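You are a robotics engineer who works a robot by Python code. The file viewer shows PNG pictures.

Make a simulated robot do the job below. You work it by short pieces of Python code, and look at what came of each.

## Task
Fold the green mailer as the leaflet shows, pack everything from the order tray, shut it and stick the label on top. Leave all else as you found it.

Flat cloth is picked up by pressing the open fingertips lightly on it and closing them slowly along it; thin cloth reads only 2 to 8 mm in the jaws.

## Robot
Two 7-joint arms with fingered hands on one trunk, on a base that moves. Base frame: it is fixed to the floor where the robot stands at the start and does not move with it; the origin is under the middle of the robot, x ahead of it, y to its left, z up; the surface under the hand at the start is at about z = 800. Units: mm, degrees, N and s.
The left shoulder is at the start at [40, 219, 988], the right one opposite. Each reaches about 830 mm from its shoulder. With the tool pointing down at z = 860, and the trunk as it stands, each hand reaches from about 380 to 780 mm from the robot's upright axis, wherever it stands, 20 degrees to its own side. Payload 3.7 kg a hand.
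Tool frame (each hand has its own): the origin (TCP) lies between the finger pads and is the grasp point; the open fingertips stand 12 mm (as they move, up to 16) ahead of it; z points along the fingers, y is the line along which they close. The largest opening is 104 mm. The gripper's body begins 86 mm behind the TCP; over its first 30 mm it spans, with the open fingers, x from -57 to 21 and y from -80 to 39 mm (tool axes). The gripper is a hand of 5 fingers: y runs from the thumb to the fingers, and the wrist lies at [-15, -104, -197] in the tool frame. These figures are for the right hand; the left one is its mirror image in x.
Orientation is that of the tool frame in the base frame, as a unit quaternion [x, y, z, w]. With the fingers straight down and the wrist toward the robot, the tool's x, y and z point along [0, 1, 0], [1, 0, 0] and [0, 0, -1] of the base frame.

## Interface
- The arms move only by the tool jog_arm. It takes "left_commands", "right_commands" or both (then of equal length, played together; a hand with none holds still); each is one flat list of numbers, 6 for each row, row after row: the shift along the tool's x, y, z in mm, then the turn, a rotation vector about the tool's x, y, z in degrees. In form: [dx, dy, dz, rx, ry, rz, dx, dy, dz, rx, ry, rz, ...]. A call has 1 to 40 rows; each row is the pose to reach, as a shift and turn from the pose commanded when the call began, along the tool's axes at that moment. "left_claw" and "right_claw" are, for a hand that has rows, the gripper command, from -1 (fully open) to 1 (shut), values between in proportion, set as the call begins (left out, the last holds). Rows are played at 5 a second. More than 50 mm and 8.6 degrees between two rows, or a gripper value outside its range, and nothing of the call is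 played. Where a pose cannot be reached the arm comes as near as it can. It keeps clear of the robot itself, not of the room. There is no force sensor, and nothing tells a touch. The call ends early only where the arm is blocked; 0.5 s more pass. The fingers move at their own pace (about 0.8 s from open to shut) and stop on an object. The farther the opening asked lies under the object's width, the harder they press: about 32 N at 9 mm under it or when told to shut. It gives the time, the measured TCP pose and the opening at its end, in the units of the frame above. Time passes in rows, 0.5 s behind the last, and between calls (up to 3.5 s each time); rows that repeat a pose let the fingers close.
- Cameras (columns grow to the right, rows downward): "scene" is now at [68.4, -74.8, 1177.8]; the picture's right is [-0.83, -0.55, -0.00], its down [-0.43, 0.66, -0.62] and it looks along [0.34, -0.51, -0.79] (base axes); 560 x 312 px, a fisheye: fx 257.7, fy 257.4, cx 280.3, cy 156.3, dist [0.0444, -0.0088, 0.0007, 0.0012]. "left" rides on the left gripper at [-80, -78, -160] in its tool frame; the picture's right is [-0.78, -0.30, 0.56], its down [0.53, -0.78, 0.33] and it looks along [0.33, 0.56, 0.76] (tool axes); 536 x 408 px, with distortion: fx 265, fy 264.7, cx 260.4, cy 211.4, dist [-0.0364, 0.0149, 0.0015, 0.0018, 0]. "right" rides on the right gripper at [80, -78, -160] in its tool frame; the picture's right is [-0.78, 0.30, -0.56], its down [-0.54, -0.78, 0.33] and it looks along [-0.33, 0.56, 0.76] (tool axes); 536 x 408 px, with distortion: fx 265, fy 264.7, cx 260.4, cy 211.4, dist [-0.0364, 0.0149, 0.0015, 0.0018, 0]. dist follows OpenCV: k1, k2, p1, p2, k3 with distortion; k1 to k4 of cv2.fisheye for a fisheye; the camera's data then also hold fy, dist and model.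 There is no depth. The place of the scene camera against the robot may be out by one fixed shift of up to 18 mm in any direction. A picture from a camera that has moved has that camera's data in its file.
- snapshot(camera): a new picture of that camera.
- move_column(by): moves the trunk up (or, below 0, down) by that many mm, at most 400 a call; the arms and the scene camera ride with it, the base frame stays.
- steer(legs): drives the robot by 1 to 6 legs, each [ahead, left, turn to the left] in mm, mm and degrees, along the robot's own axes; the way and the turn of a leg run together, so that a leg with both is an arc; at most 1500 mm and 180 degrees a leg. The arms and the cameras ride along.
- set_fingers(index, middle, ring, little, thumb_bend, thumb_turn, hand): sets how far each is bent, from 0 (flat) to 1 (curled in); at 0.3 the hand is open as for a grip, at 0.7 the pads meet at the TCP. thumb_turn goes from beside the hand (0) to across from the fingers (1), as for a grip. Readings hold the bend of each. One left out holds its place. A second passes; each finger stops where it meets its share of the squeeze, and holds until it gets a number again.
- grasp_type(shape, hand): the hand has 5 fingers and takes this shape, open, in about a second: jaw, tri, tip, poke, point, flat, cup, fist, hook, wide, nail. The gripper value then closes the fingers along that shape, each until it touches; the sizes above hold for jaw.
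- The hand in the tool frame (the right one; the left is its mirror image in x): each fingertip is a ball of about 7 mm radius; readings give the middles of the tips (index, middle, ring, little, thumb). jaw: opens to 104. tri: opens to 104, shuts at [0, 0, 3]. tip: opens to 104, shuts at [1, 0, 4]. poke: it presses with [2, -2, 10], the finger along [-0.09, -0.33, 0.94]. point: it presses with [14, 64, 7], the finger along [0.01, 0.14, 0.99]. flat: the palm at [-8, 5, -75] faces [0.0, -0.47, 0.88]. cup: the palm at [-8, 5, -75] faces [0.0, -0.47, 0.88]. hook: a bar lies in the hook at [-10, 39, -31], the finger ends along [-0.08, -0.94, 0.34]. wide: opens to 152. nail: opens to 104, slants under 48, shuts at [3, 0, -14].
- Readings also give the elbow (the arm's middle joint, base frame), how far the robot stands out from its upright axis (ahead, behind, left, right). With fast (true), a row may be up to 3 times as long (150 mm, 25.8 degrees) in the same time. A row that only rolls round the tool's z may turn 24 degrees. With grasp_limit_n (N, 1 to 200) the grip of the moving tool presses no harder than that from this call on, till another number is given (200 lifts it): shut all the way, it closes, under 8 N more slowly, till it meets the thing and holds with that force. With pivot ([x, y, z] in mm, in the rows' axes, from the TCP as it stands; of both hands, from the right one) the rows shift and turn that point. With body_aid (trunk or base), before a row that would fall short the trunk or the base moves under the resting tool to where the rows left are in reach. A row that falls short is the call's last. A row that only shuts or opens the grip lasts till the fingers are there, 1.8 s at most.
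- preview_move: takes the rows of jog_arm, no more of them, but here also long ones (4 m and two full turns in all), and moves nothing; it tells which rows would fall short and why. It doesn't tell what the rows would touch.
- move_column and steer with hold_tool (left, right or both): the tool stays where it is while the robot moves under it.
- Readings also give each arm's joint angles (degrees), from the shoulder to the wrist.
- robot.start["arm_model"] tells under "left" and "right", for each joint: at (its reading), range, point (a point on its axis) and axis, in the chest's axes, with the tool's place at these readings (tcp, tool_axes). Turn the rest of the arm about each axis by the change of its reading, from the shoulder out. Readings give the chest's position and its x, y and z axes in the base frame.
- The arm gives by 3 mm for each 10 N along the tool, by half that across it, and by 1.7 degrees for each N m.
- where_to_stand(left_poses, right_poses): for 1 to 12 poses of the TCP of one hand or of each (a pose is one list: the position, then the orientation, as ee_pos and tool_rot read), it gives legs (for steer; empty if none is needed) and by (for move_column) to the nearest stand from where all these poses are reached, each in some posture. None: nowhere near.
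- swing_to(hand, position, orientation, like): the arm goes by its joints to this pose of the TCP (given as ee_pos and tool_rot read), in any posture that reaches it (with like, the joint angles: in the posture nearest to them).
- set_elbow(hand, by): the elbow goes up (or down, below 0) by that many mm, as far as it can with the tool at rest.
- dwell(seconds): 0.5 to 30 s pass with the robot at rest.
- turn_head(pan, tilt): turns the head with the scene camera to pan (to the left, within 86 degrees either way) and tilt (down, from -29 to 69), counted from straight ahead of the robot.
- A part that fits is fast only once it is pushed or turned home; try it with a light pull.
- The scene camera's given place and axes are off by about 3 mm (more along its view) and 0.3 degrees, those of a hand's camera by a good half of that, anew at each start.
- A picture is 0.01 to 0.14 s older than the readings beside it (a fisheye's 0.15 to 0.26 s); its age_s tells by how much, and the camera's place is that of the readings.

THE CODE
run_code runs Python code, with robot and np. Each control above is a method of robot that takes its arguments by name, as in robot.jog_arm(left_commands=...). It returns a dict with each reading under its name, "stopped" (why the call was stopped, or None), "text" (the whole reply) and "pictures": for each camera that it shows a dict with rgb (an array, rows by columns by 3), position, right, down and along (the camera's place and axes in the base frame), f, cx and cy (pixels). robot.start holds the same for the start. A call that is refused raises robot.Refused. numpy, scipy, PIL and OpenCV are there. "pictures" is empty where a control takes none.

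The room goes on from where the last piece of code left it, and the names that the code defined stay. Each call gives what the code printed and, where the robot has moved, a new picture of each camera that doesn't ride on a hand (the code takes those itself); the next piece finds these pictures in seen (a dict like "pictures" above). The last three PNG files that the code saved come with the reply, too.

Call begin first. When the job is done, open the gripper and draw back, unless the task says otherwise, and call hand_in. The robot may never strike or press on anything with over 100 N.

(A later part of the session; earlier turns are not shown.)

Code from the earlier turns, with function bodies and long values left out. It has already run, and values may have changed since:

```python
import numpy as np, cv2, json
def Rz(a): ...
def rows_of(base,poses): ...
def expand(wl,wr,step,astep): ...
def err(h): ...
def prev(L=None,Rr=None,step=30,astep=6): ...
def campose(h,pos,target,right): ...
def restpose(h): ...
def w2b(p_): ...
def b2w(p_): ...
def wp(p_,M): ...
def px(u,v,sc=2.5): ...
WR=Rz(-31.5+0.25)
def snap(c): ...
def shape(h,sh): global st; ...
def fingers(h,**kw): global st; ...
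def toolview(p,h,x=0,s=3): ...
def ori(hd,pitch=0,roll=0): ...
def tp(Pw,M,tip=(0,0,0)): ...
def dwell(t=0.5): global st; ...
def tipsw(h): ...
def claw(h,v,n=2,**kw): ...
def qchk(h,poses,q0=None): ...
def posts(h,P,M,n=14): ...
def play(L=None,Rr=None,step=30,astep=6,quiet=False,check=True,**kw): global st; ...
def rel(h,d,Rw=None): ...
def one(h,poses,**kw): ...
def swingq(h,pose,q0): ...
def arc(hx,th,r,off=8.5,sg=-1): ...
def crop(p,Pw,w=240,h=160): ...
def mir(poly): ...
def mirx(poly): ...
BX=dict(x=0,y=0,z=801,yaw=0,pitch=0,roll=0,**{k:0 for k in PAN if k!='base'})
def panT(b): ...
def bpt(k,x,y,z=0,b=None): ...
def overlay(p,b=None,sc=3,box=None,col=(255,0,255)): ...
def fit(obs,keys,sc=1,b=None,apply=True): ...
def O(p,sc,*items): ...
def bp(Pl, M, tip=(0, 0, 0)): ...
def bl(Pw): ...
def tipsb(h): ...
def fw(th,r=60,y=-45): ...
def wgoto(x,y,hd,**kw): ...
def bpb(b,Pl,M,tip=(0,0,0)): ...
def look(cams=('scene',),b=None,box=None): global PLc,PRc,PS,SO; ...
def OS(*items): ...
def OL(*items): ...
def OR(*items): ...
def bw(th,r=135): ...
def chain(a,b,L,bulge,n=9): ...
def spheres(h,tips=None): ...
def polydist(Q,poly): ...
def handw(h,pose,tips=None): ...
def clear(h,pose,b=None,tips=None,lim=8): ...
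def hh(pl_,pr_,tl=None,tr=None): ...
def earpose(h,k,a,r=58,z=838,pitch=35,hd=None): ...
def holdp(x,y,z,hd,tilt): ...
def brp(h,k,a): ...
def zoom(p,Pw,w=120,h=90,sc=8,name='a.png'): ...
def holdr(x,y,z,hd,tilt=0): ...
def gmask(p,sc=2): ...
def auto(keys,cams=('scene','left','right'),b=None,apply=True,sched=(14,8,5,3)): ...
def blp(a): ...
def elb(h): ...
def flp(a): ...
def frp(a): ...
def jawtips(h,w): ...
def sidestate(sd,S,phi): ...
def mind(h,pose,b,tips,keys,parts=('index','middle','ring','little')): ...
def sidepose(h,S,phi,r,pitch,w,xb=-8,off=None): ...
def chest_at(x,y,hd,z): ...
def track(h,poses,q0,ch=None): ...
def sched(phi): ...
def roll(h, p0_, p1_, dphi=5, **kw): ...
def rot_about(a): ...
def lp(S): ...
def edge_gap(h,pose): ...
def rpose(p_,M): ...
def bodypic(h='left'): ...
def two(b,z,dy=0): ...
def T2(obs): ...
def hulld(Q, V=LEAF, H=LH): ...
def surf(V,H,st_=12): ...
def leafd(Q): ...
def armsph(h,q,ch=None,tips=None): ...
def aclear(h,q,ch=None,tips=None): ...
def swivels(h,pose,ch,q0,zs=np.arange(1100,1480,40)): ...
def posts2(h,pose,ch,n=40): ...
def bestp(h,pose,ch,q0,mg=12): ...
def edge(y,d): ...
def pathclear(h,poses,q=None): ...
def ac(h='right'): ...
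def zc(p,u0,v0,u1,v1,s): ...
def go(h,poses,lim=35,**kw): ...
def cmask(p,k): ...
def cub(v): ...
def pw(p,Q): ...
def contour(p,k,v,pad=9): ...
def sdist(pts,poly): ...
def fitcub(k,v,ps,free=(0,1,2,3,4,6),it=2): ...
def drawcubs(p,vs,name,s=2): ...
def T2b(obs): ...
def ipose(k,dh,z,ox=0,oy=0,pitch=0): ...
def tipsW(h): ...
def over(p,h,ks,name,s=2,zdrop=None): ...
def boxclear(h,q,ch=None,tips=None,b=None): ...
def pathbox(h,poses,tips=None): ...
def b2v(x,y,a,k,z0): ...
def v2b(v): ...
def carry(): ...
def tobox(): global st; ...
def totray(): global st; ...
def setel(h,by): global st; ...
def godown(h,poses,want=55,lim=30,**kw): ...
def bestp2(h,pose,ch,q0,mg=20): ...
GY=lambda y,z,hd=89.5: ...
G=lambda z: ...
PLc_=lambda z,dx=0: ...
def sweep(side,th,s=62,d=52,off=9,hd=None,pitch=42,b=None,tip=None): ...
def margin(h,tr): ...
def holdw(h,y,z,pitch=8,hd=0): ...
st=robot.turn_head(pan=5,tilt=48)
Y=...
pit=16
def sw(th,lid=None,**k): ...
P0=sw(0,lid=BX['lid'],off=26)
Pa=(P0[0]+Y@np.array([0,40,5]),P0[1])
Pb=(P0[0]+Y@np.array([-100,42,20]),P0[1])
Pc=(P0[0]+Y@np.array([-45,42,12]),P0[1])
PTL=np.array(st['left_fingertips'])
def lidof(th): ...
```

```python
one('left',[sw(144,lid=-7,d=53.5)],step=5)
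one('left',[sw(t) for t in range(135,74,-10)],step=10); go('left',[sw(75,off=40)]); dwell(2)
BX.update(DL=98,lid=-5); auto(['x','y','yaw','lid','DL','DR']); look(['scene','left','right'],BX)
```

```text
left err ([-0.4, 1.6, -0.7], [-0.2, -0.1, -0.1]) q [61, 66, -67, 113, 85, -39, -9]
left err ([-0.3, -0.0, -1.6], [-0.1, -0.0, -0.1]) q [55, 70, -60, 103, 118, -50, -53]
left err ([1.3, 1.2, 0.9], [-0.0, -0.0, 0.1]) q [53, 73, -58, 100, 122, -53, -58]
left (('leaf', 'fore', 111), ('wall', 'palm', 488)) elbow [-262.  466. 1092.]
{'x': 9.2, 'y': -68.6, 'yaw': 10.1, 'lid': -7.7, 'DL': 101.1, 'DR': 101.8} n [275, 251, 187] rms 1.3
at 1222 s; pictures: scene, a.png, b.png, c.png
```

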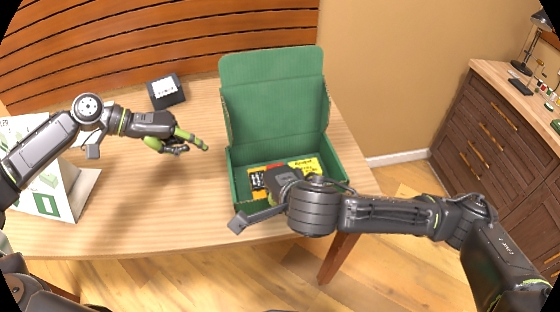

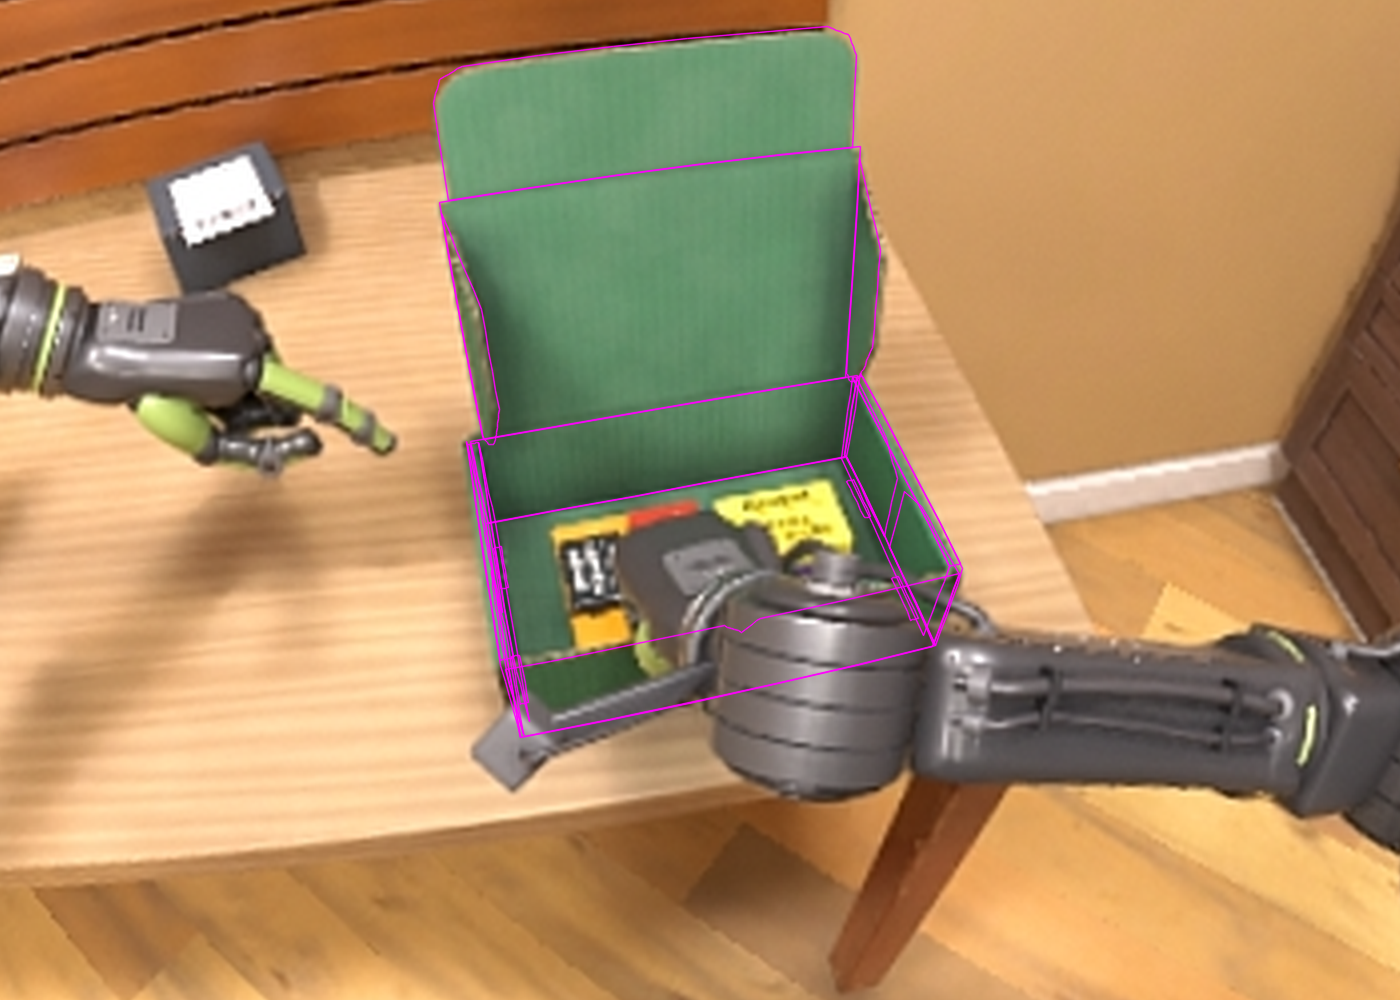

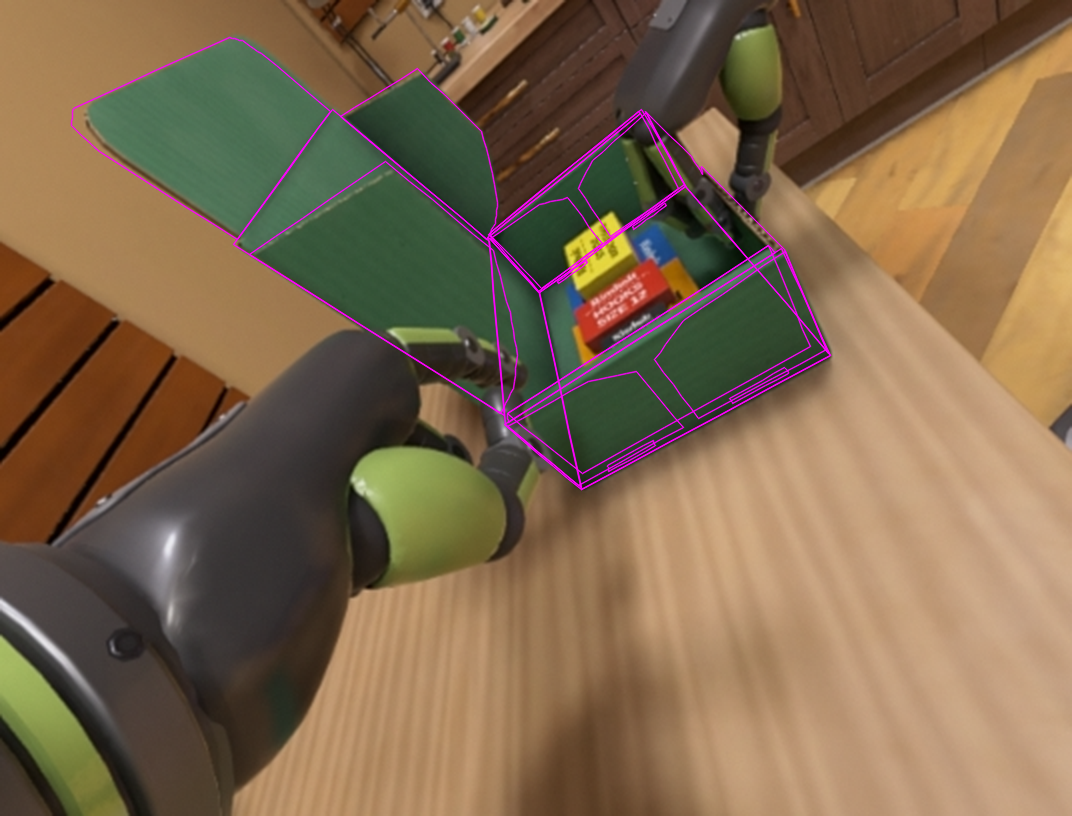

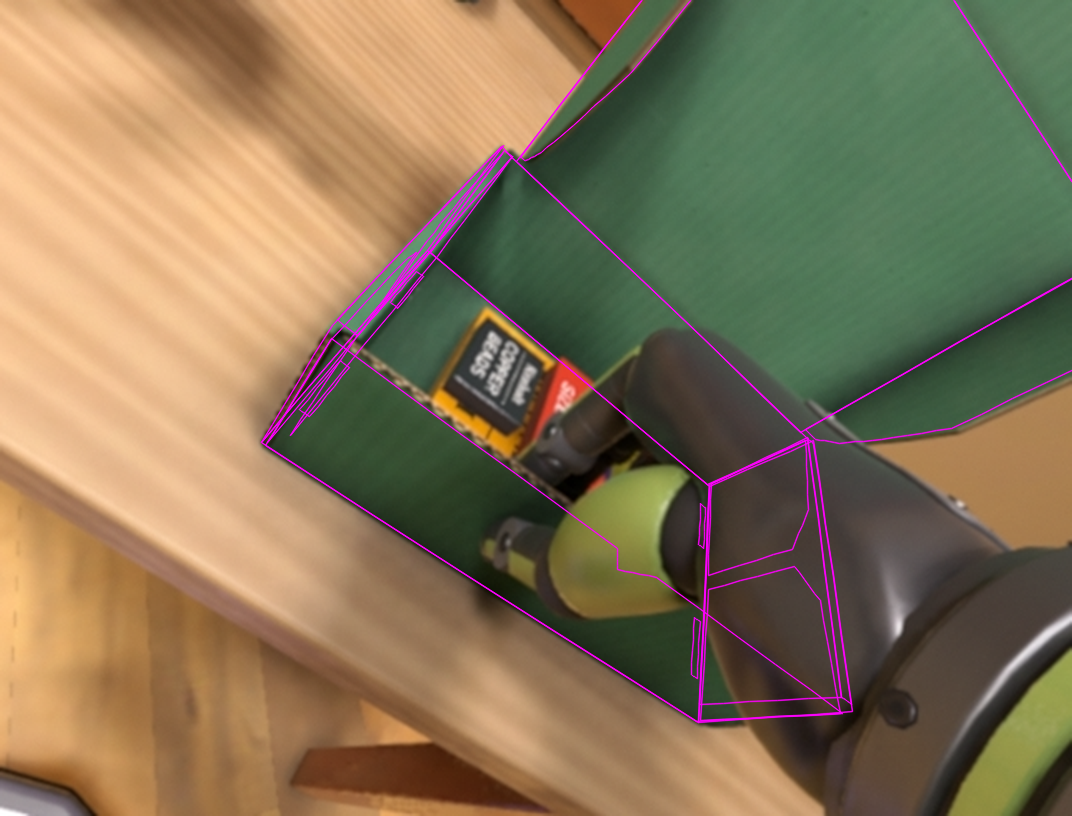

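```python
BX.update(DL=99.5,DR=99.5,lid=-7)
one('right',[rel('right',[0,0,6])]); claw('right',1-36/52,4)
one('right',[rel('right',[0,0,55])],step=15); one('right',[bp([-150,45,960],ori(0,25))])
shape('right','flat'); dwell(1.5); FTR=np.array(st['right_fingertips']); print(FTR,st['right_bend'])
auto(['x','y','yaw','lid'])
def sup(lid,off=9,s=137,y=45,pitch=28):
    b=dict(BX,lid=lid); return tp(bpt('lid',160+s,y,off,b),Rz(b['yaw'])@ori(0,pitch),FTR[1])
def tk(t,lid=0,off=9,d=57,y=62):
    b=dict(BX,lid=lid,T=t); return tp(bpt('T',320+d,y,-off,b),Rz(b['yaw'])@ori(-np.interp(t,[0,60,100],[108,95,85]),np.interp(t,[0,50,100],[30,15,3])),PTL[0]),b
for t in (0,25,50,75,100):
    ps,b=tk(t); print(t,bl(b2w(ps[0]+ps[1]@PTL[0])).round(),clear('left',ps,b,PTL,lim=12),'|',clear('right',sup(0),b,FTR,lim=12),hh(ps,sup(0),PTL,FTR))
print(track('left',[tk(t)[0] for t in (0,25,50,75,100)],st['left_joint angles'])); print(track('right',[sup(0)],st['right_joint angles']))
```

```text
right err ([-0.7, 0.9, -0.2], [0.1, 0.3, 0.1]) q [55, 20, -81, 123, 18, -88, 69]
right err ([-1.3, 0.2, 0.2], [-0.1, 0.3, 0.1]) q [60, 18, -75, 126, 25, -95, 67]
Traceback (most recent call last):
  File "code176", line 3, in <module>
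    one('right',[rel('right',[0,0,55])],step=15); one('right',[bp([-150,45,960],ori(0,25))])
                                                  ~~~^^^^^^^^^^^^^^^^^^^^^^^^^^^^^^^^^^^^^^^
  File "code23", line 23, in one
    def one(h,poses,**kw): return play(poses,None,**kw) if h=='left' else play(None,poses,**kw)
                                                                          ~~~~^^^^^^^^^^^^^^^^^
  File "code23", line 9, in play
    raise RuntimeError('PREVIEW: '+'\n'.join(x for x in o['text'].split('\n') if 'fingertips' not in x))
RuntimeError: PREVIEW: right hand would fall short: row 3 (row 3: joint 4 at its end (1 is at the shoulder); short by 10.0 mm and 2.0 degrees; the last pose is in reach with the trunk moved by 50.0 mm; with body_aid the robot looks for a place from which the rows are in reach)
at 1225 s; pictures: scene
```

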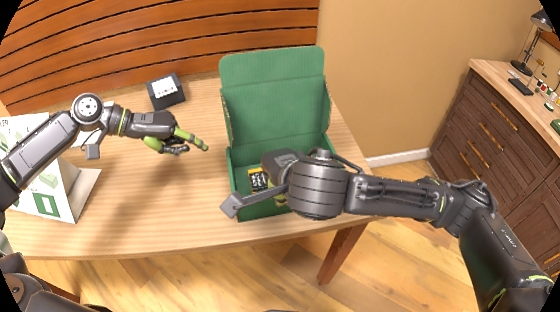

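```python
one('right',[bp([-100,0,950],ori(20,22))])
shape('right','flat'); dwell(1.5); FTR=np.array(st['right_fingertips']); print(FTR,st['right_bend'])
auto(['x','y','yaw','lid'])
def sup(lid,off=9,s=137,y=48,pitch=28,hd=18):
    b=dict(BX,lid=lid); return tp(bpt('lid',160+s,y,off,b),Rz(b['yaw'])@ori(hd,pitch),FTR[1])
def tk(t,lid=0,off=9,d=57,y=62):
    b=dict(BX,lid=lid,T=t); return tp(bpt('T',320+d,y,-off,b),Rz(b['yaw'])@ori(-np.interp(t,[0,60,100],[108,95,85]),np.interp(t,[0,50,100],[30,15,3])),PTL[0]),b
for t in (0,25,50,75,100):
    ps,b=tk(t); print(t,bl(b2w(ps[0]+ps[1]@PTL[0])).round(),clear('left',ps,b,PTL,lim=12),'|',clear('right',sup(0),b,FTR,lim=12),hh(ps,sup(0),PTL,FTR))
print(track('left',[tk(t)[0] for t in (0,25,50,75,100)],st['left_joint angles'])); print(track('right',[sup(0)],st['right_joint angles']))
```

```text
right err ([-2.0, -0.0, 0.1], [-0.1, -0.0, 0.1]) q [59, 39, -72, 139, 24, -70, 56]
[[ 11.5  94.9 -24.9]
 [-11.2 106.  -19.1]
 [-32.4  97.5 -23.9]
 [-55.3  75.5 -36.6]
 [ 40.4  55.4 -46.9]] [0.0, 0.0, 0.0, 0.01, 0.7, 0.0]
{'x': 8.0, 'y': -70.3, 'yaw': 9.9, 'lid': -7.6} n [296, 260, 309] rms 1.31
0 [  94.   62. 1096.] T/indexT:0 T/index:3 T/thumb:9 T/thumbT:10 | lid/middleT:1 lid/ringT:3 lid/middle:11 (69, 'indexT', 'middleT')
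25 [  69.   62. 1094.] T/indexT:0 T/index:5 T/thumb:8 T/thumbT:11 | lid/middleT:1 lid/ringT:3 lid/middle:11 (63, 'indexT', 'index')
50 [  47.   62. 1083.] T/indexT:0 T/index:8 | lid/middleT:1 lid/ringT:3 lid/middle:11 (46, 'indexT', 'index')
75 [  32.   62. 1063.] T/indexT:0 T/index:9 | lid/middleT:1 lid/ringT:3 lid/middle:11 (23, 'indexT', 'index')
100 [  26.   62. 1038.] T/indexT:0 T/index:10 | T/middle:-9 T/index:-9 T/ring:-7 T/little:-3 lid/middleT:1 lid/ringT:3 T/thumbT:5 T/littleT:8 T/indexT:10 lid/middle:11 T/ringT:12 (-1, 'indexT', 'index')
[([79, 38, -56, 56, 131, -85, -70], 0.2), ([79, 46, -58, 74, 125, -77, -56], 0.0), ([81, 50, -61, 87, 118, -73, -43], 0.0), ([83, 53, -64, 97, 110, -70, -30], 0.0), ([84, 53, -68, 102, 102, -70, -18], 0.0)]
[([59, 28, -73, 122, 16, -63, 56], 0.0)]
at 1229 s; pictures: scene
```

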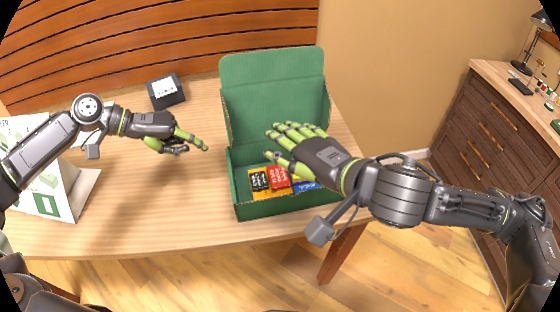

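```python
sp=lambda lid,**k: sup(lid,pitch=42,**k)
for t in (80,90,100):
    ps,b=tk(t); print(t,clear('right',sp(0),b,FTR,lim=8))
T0=tk(0,lid=BX['lid'],off=24)[0]; Y=WR@Rz(BX['yaw'])
La=(T0[0]+Y@np.array([-90,90,-40]),T0[1]); Lb=(T0[0]+Y@np.array([0,85,0]),T0[1])
r_=pathbox('left',[La,Lb,T0],PTL); print(min(r_),max(x[1] for x in r_)); print(min(pathclear('left',expand([La,Lb,T0],None,30,6)['left'])))
r_=pathbox('right',[sp(0,off=60),sp(0)],FTR); print(min(r_),r_[-1])
```

```text
80 lid/middleT:1 lid/ringT:3
90 lid/middleT:1 lid/ringT:3
100 lid/middleT:1 lid/ringT:3 T/index:3 T/middle:6
(((15, 'T', 'indexT'), 155), 0.0, [85, 27, -57, 30, 128, -95, -81]) 0.1
(95, 'fore', 414, 0.0, [63, 60, -53, 81, 134, -77, -71])
(((19, 'lid', 'middleT'), 110), 0.0, [48, 28, -73, 118, -9, -49, 64]) (((19, 'lid', 'middleT'), 110), 0.0, [48, 28, -73, 118, -9, -49, 64])
at 1229 s; pictures: none, as the robot has not moved
```

```python
play([La],[sp(0,off=60)]); ac('left'); play([Lb],[sp(0,off=25)]); play([T0],[sp(0,off=9)],step=12); ac('left')
auto(['x','y','yaw','lid']); look(['scene','left','right'],BX)
```

```text
left err ([0.6, 0.6, 0.3], [-0.0, -0.2, -0.3]) q [66, 56, -53, 74, 137, -84, -74]
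right err ([-0.7, -0.3, 0.0], [-0.4, 0.2, 0.4]) q [44, 32, -74, 128, -13, -55, 64]
left (('leaf', 'fore', 94), ('wall', 'fore', 393)) elbow [-186.  407. 1081.]
left err ([1.3, 0.2, -2.4], [0.1, -0.2, -0.3]) q [84, 35, -55, 29, 128, -103, -84]
right err ([-0.2, 0.4, 0.8], [-0.1, -0.0, 0.2]) q [46, 30, -73, 122, -10, -51, 64]
left err ([-1.0, 1.4, -0.8], [-0.0, -0.2, -0.2]) q [84, 27, -54, 31, 125, -95, -80]
right err ([0.7, -0.4, -0.2], [-0.0, 0.1, 0.2]) q [48, 28, -73, 118, -9, -49, 64]
left (('leaf', 'fore', 183), ('wall', 'fore', 300)) elbow [ -96.  271. 1130.]
{'x': 14.2, 'y': -69.4, 'yaw': 9.7, 'lid': -4.6} n [293, 102, 165] rms 1.42
at 1235 s; pictures: scene, a.png, b.png, c.png
```

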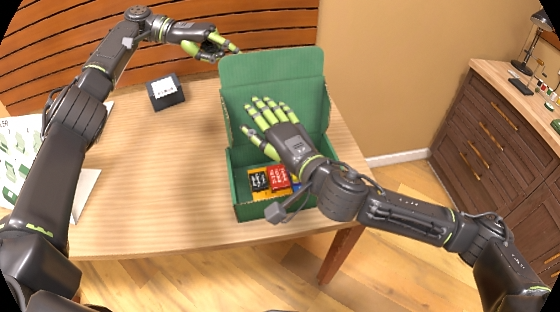

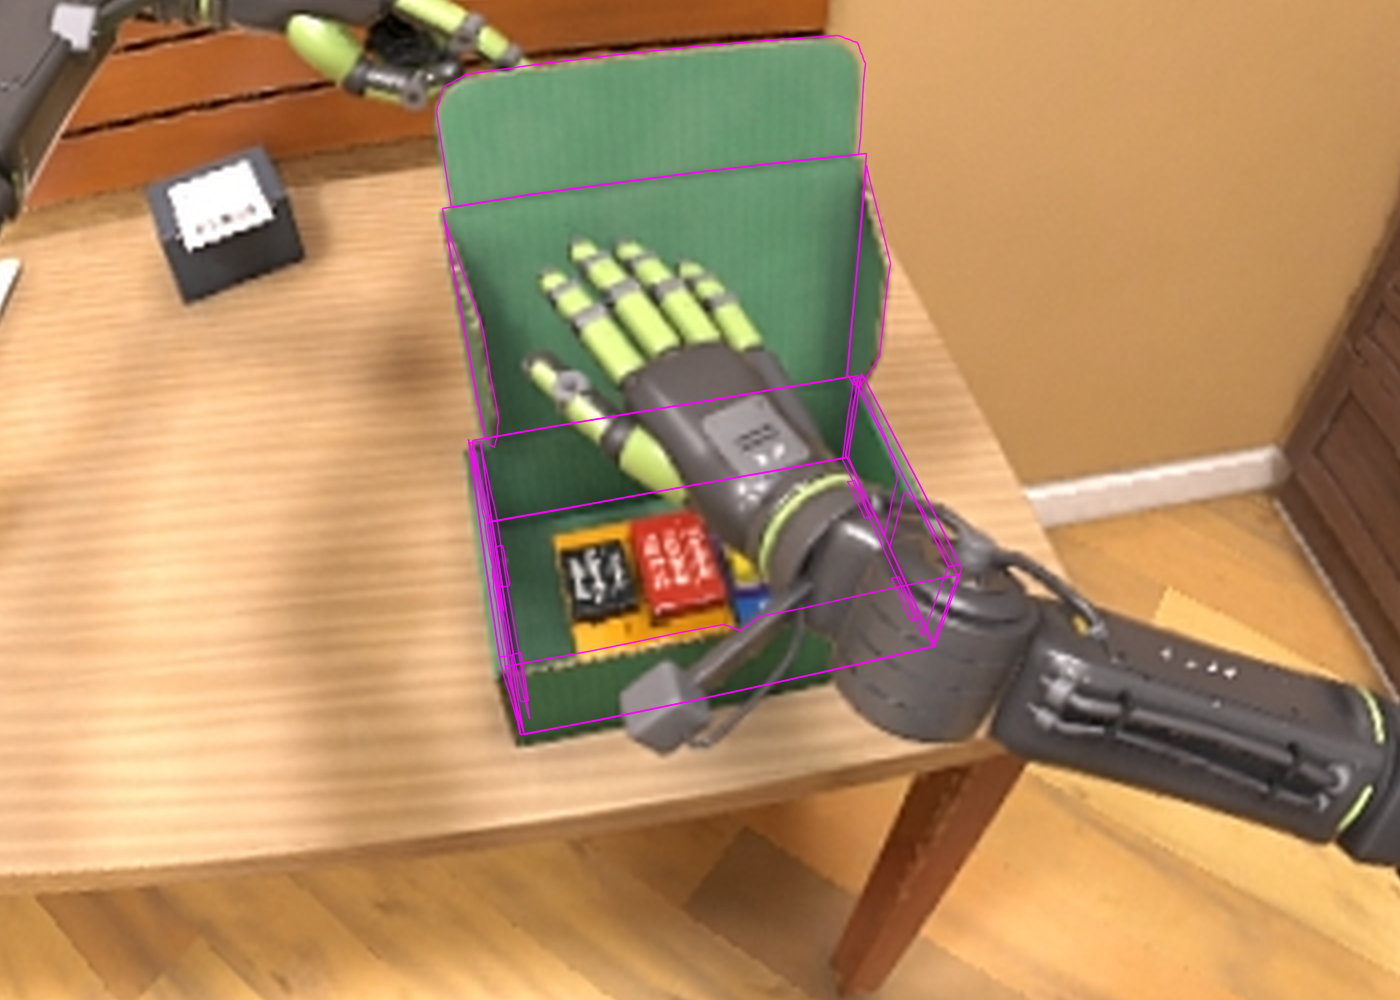

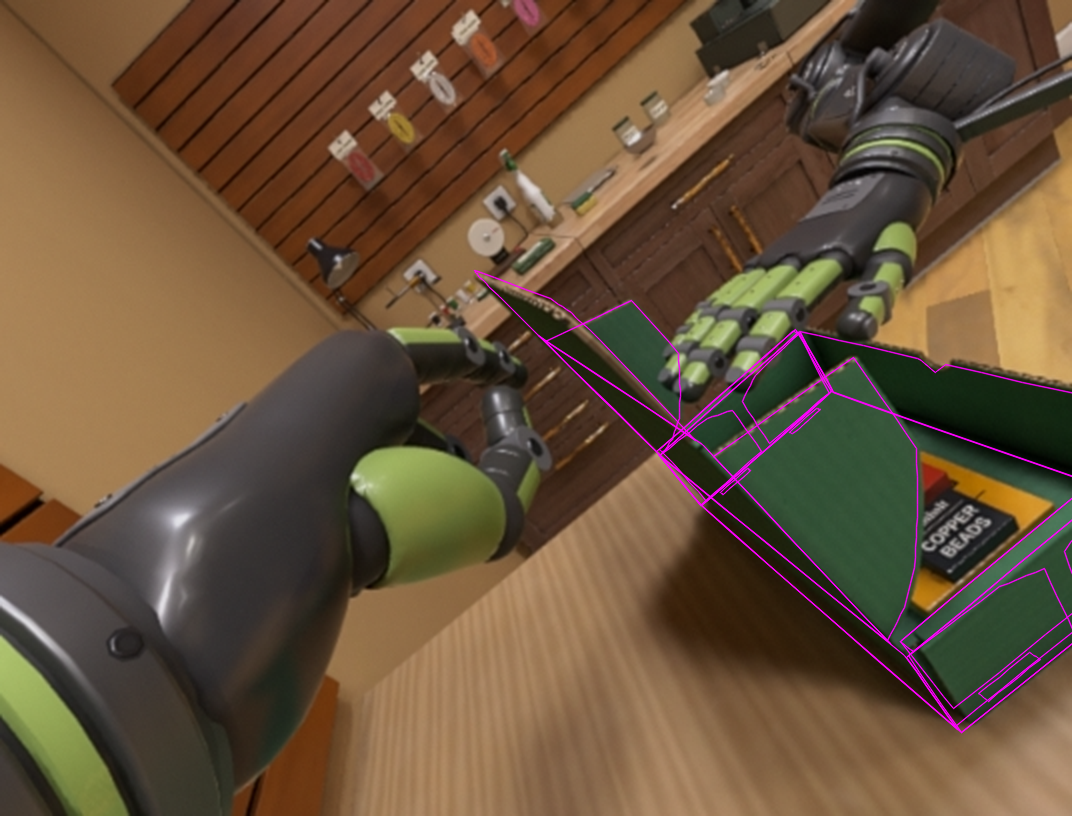

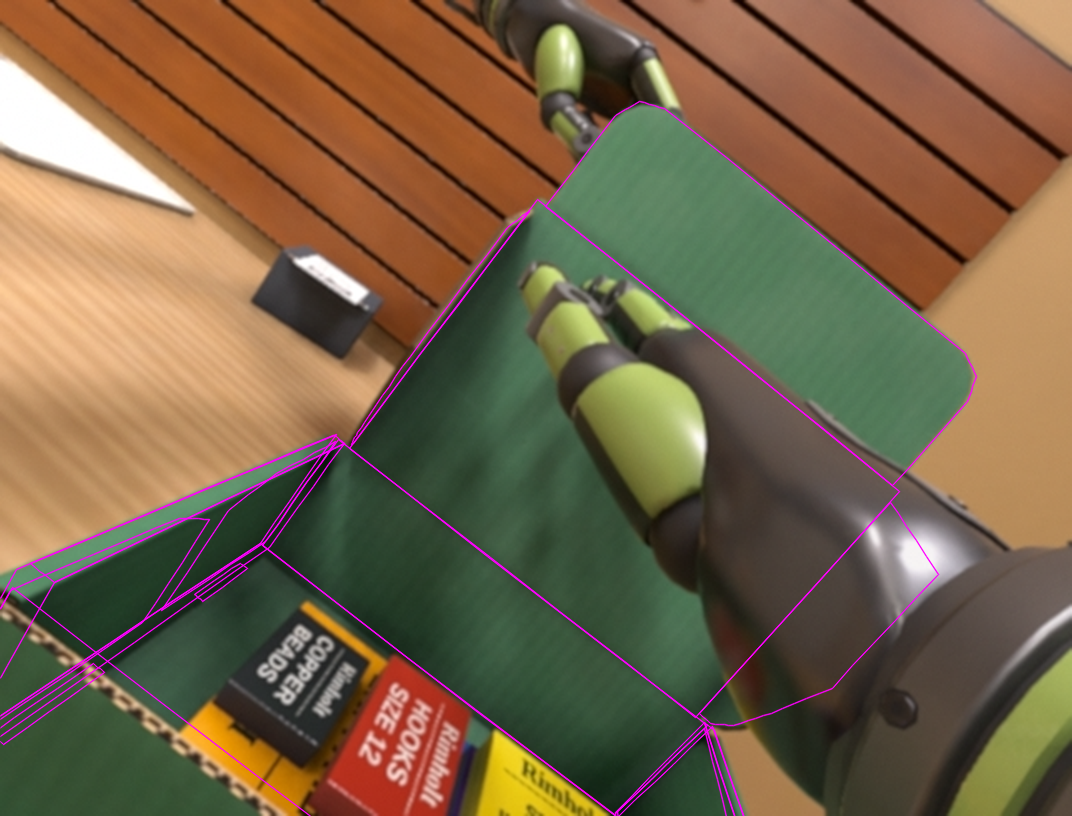

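```python
BX.update(x=9.0,y=-69.8,yaw=9.8,lid=-6.5)
one('left',[tk(0,lid=-6,off=12)[0],tk(0,lid=0)[0]],step=8); one('left',[tk(t)[0] for t in range(5,46,5)],step=8)
BX.update(lid=0,T=40); auto(['x','y','yaw','lid','T']); look(['scene','left','right'],BX); print(st['left_fingertips'][0],st['right_fingertips'][1:3],err('right'))
```

```text
left err ([0.1, -0.1, -0.7], [-0.1, -0.2, 0.2]) q [79, 38, -56, 56, 131, -85, -70]
left err ([1.3, 0.3, -0.1], [-0.2, 0.3, 0.4]) q [81, 50, -60, 84, 120, -73, -46]
{'x': 49.8, 'y': -63.5, 'yaw': 13.2, 'lid': 16.9, 'T': 12.4} n [298, 257, 170] rms 1.42
[-13.6, 62.9, -0.8] [[-9.4, 105.3, -17.6], [-32.4, 97.5, -23.9]] ([-2.5, 1.1, -1.4], [-0.1, -0.3, 0.4])
at 1239 s; pictures: scene, a.png, b.png, c.png
```

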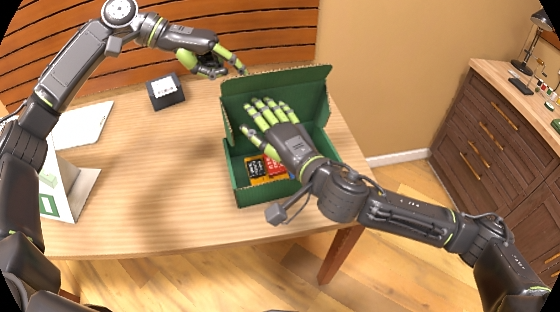

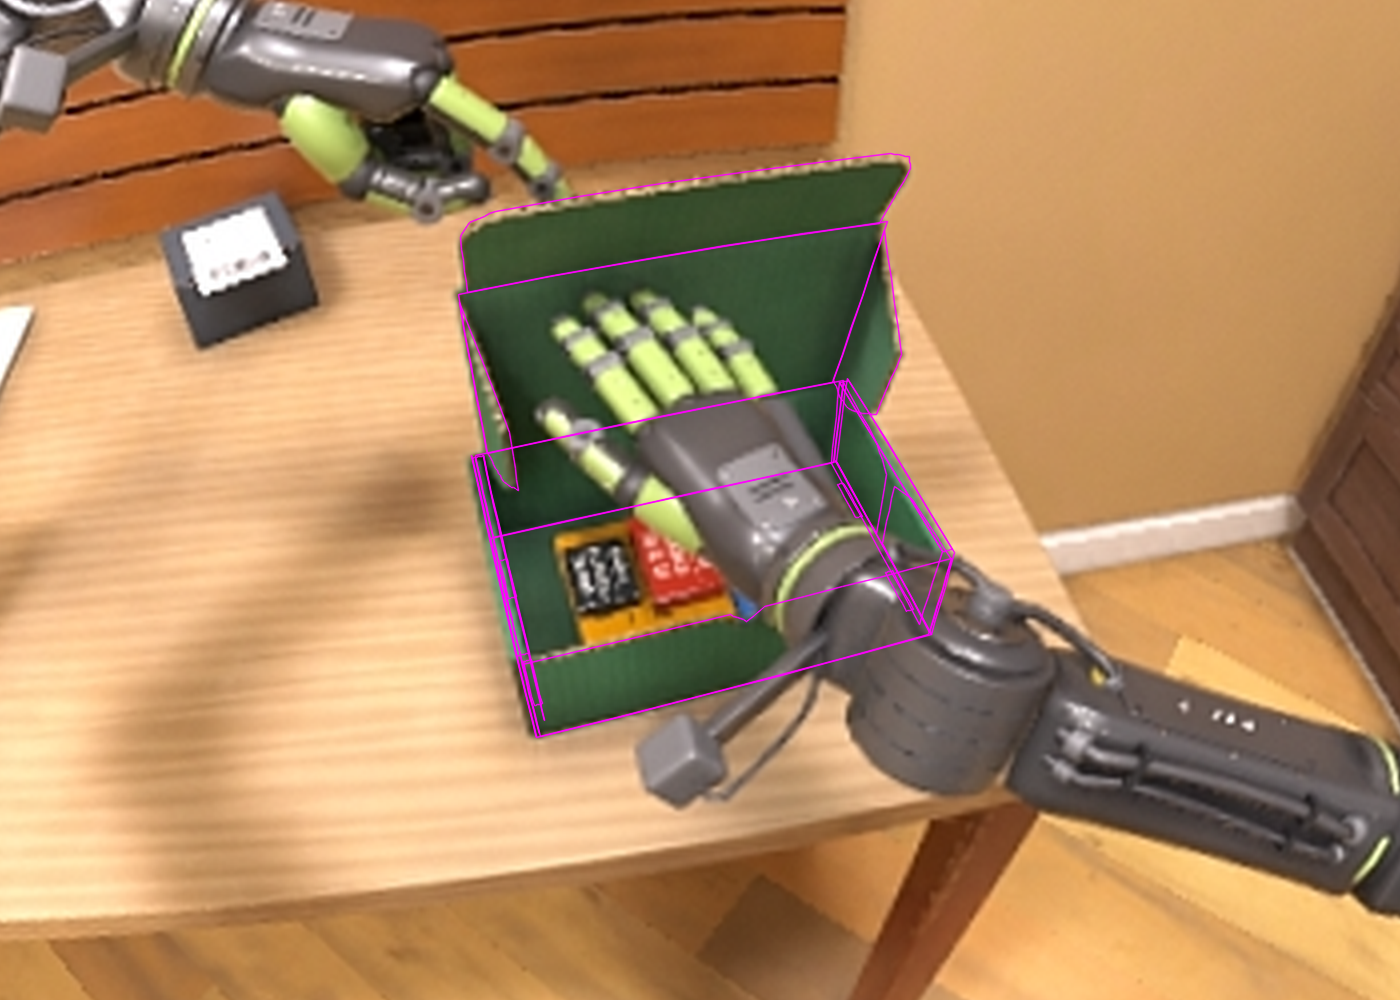

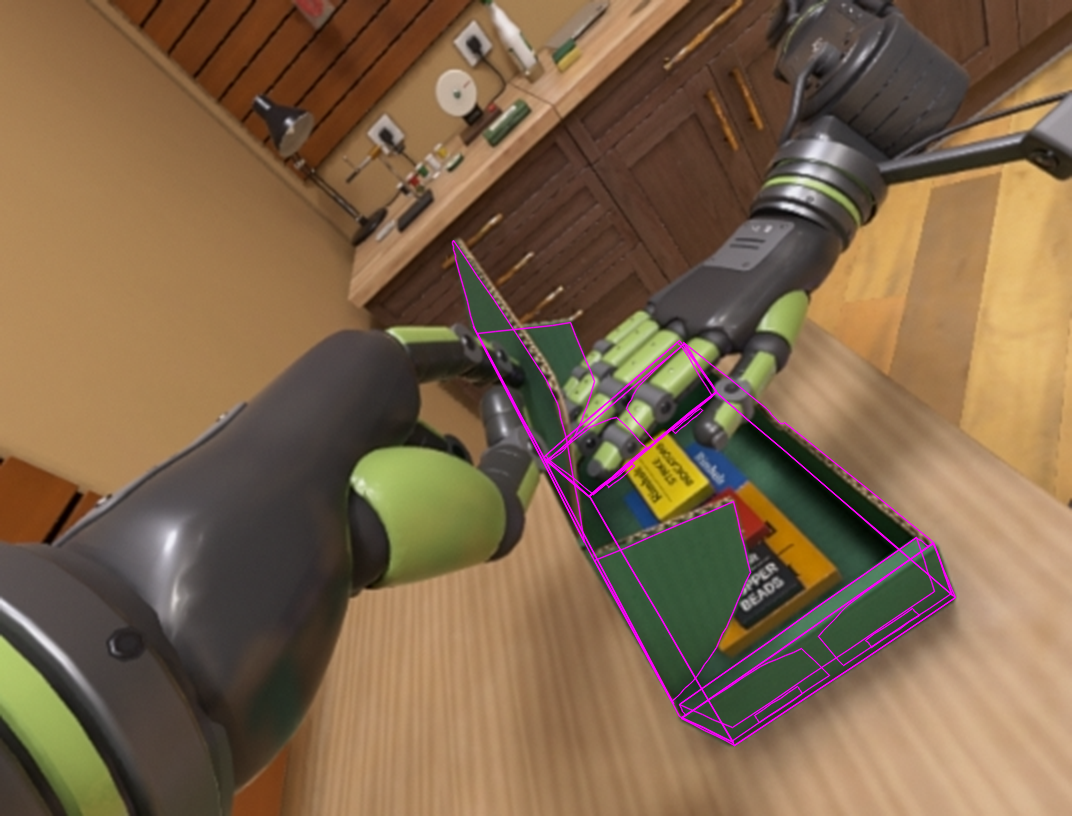

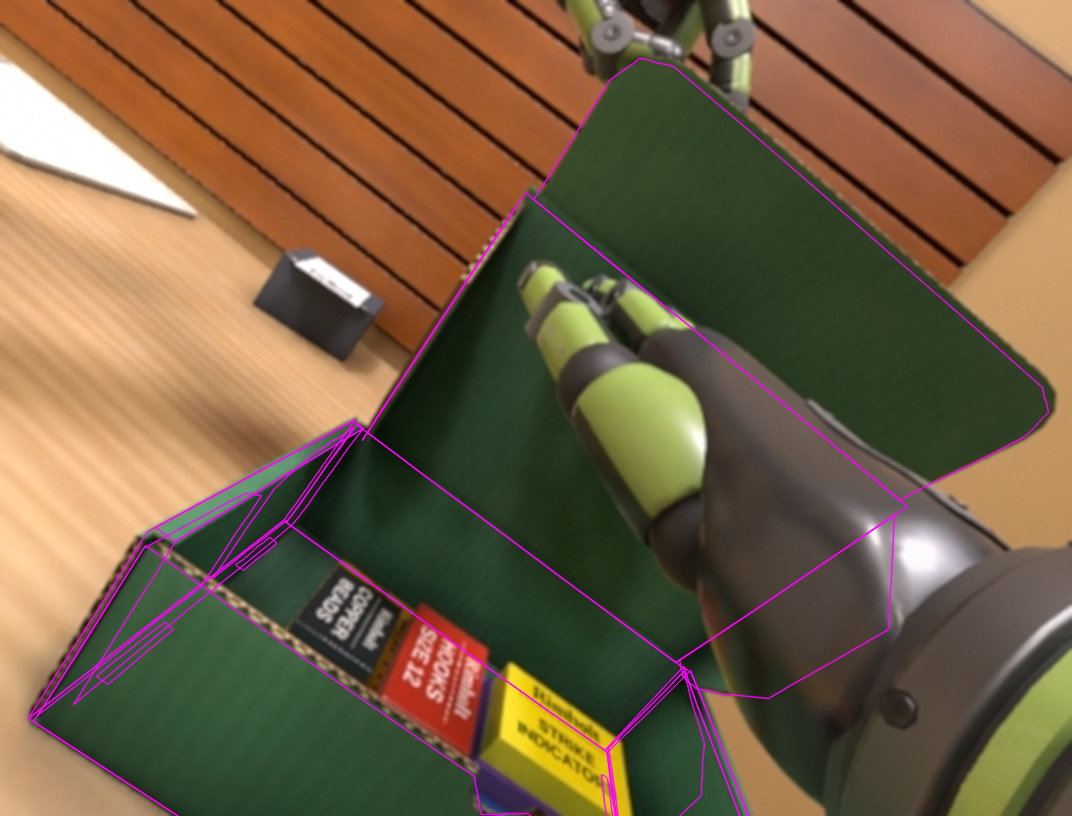

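```python
def inpan(k,Pw,b=None):
    M,t=panT(b or BX)[k]; return (M.T@(np.array(Pw)-t)).round(1)
auto(['x','y','yaw','lid','T','pitch','z'],apply=False)
print('left tip on T',inpan('T',tipsW('left')[0]),'support on lid',inpan('lid',tipsW('right')[1]),inpan('lid',tipsW('right')[2]))
```

```text
{'x': 49.9, 'y': -63.5, 'yaw': 13.3, 'lid': 16.0, 'T': 13.3, 'pitch': -0.5, 'z': 801.9} n [295, 253, 172] rms 1.22
left tip on T [378.2  63.1  -5.9] support on lid [303.2  49.2  10.6] [303.7  24.4  14.3]
at 1239 s; pictures: none, as the robot has not moved
```

```python
def tk(t,lid=None,off=7,d=58,y=63):
    b=dict(BX,T=t); 
    if lid is not None: b['lid']=lid
    g=t+b['lid']
    return tp(bpt('T',320+d,y,-off,b),Rz(b['yaw'])@ori(-np.interp(g,[0,60,100],[108,95,85]),np.interp(g,[0,50,100],[30,15,3])),PTL[0]),b
one('left',[tk(t)[0] for t in range(16,34,4)],step=6)
BX.update(T=28); auto(['x','y','yaw','lid','T']); print('left tip on T',inpan('T',tipsW('left')[0]),'support on lid',inpan('lid',tipsW('right')[1])); look(['scene','left'],BX)
```

```text
left err ([0.2, 0.1, 2.0], [-0.5, 0.2, 0.6]) q [82, 54, -64, 93, 118, -67, -38]
{'x': 75.9, 'y': -57.5, 'yaw': 16.7, 'lid': 27.0, 'T': 21.0} n [298, 200, 118] rms 1.56
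left tip on T [383.4  63.9 -17.2] support on lid [313.1  49.6   6.9]
at 1241 s; pictures: scene, a.png, b.png
```

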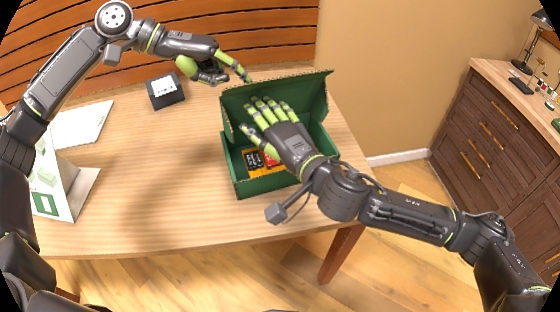

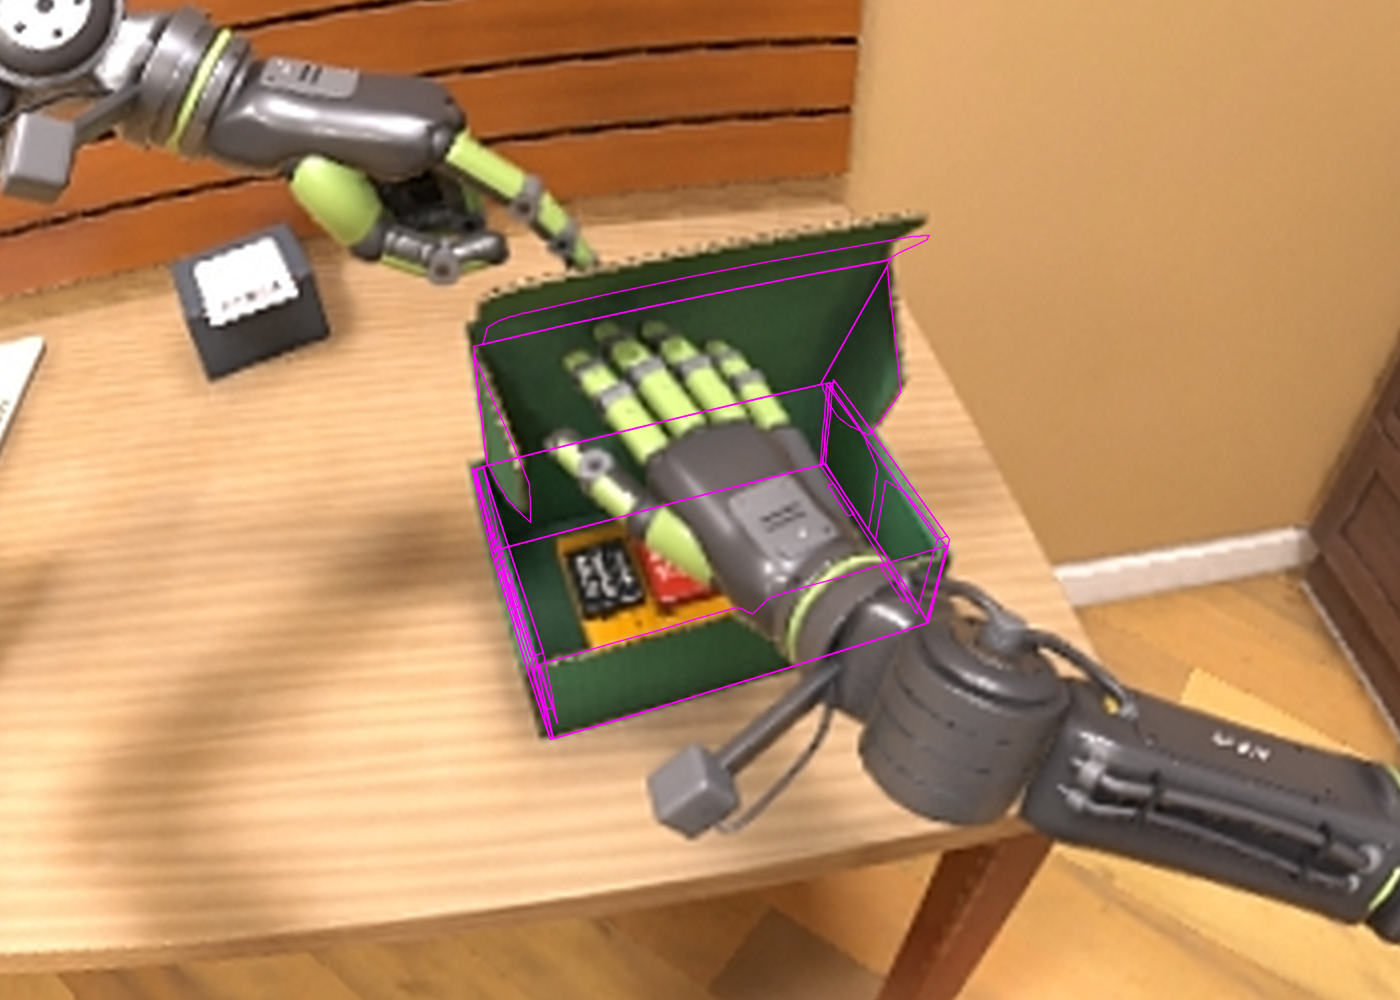

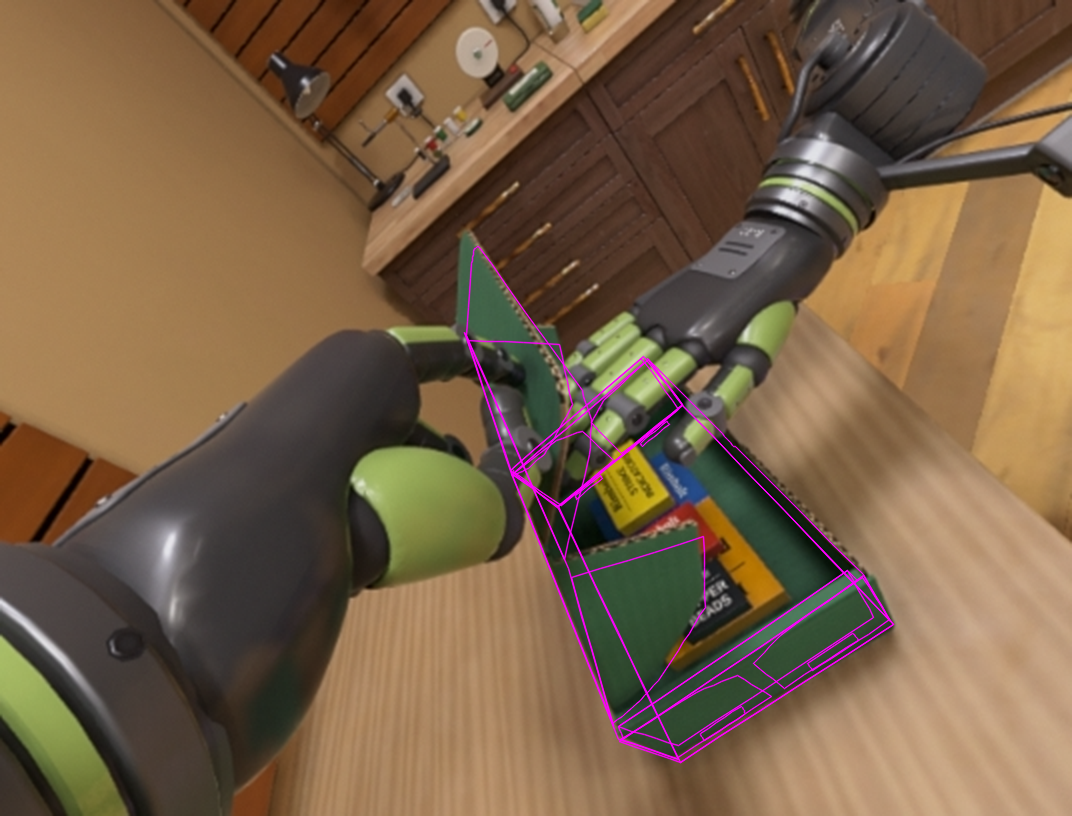

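```python
auto(['x','y','yaw','lid','T','pitch','z'],apply=False)
Y=Rz(BX['yaw'])
# ease off along the tuck's outer normal
n_=Y@np.array([np.cos(np.radians(47)),0,np.sin(np.radians(47))])
one('left',[rel('left',n_*14)],step=3); one('left',[rel('left',n_*25+[0,0,8])],step=6)
auto(['x','y','yaw','lid','T','pitch','z'],apply=False)
one('right',[rel('right',Y@[-25,0,-14])],step=6); one('right',[rel('right',Y@[-110,-20,-10])],step=20)
BX.update(lid=18,T=8); auto(['x','y','yaw','lid','T']); look(['scene','left','right'],BX)
```

```text
{'x': 71.7, 'y': -58.8, 'yaw': 16.5, 'lid': 28.8, 'T': 24.4, 'pitch': 3.7, 'z': 800.9} n [298, 206, 119] rms 1.38
left err ([-0.5, 1.0, -0.2], [-0.2, -0.1, 0.1]) q [83, 53, -63, 90, 118, -70, -40]
left err ([-0.6, 0.4, -0.6], [0.0, 0.0, -0.2]) q [86, 50, -62, 84, 119, -74, -41]
{'x': 64.1, 'y': -54.1, 'yaw': 21.6, 'lid': 25.9, 'T': 19.2, 'pitch': 1.5, 'z': 800.1} n [248, 156, 166] rms 1.46
right err ([-0.8, -0.7, 1.3], [-0.1, -0.1, 0.1]) q [44, 31, -74, 123, -12, -50, 64]
right err ([-1.8, -0.4, -0.9], [-0.1, -0.1, 0.1]) q [31, 46, -74, 141, -25, -52, 67]
{'x': 64.5, 'y': -54.5, 'yaw': 22.3, 'lid': 7.4, 'T': 10.8} n [323, 292, 308] rms 1.48
at 1248 s; pictures: scene, a.png, b.png, c.png
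```

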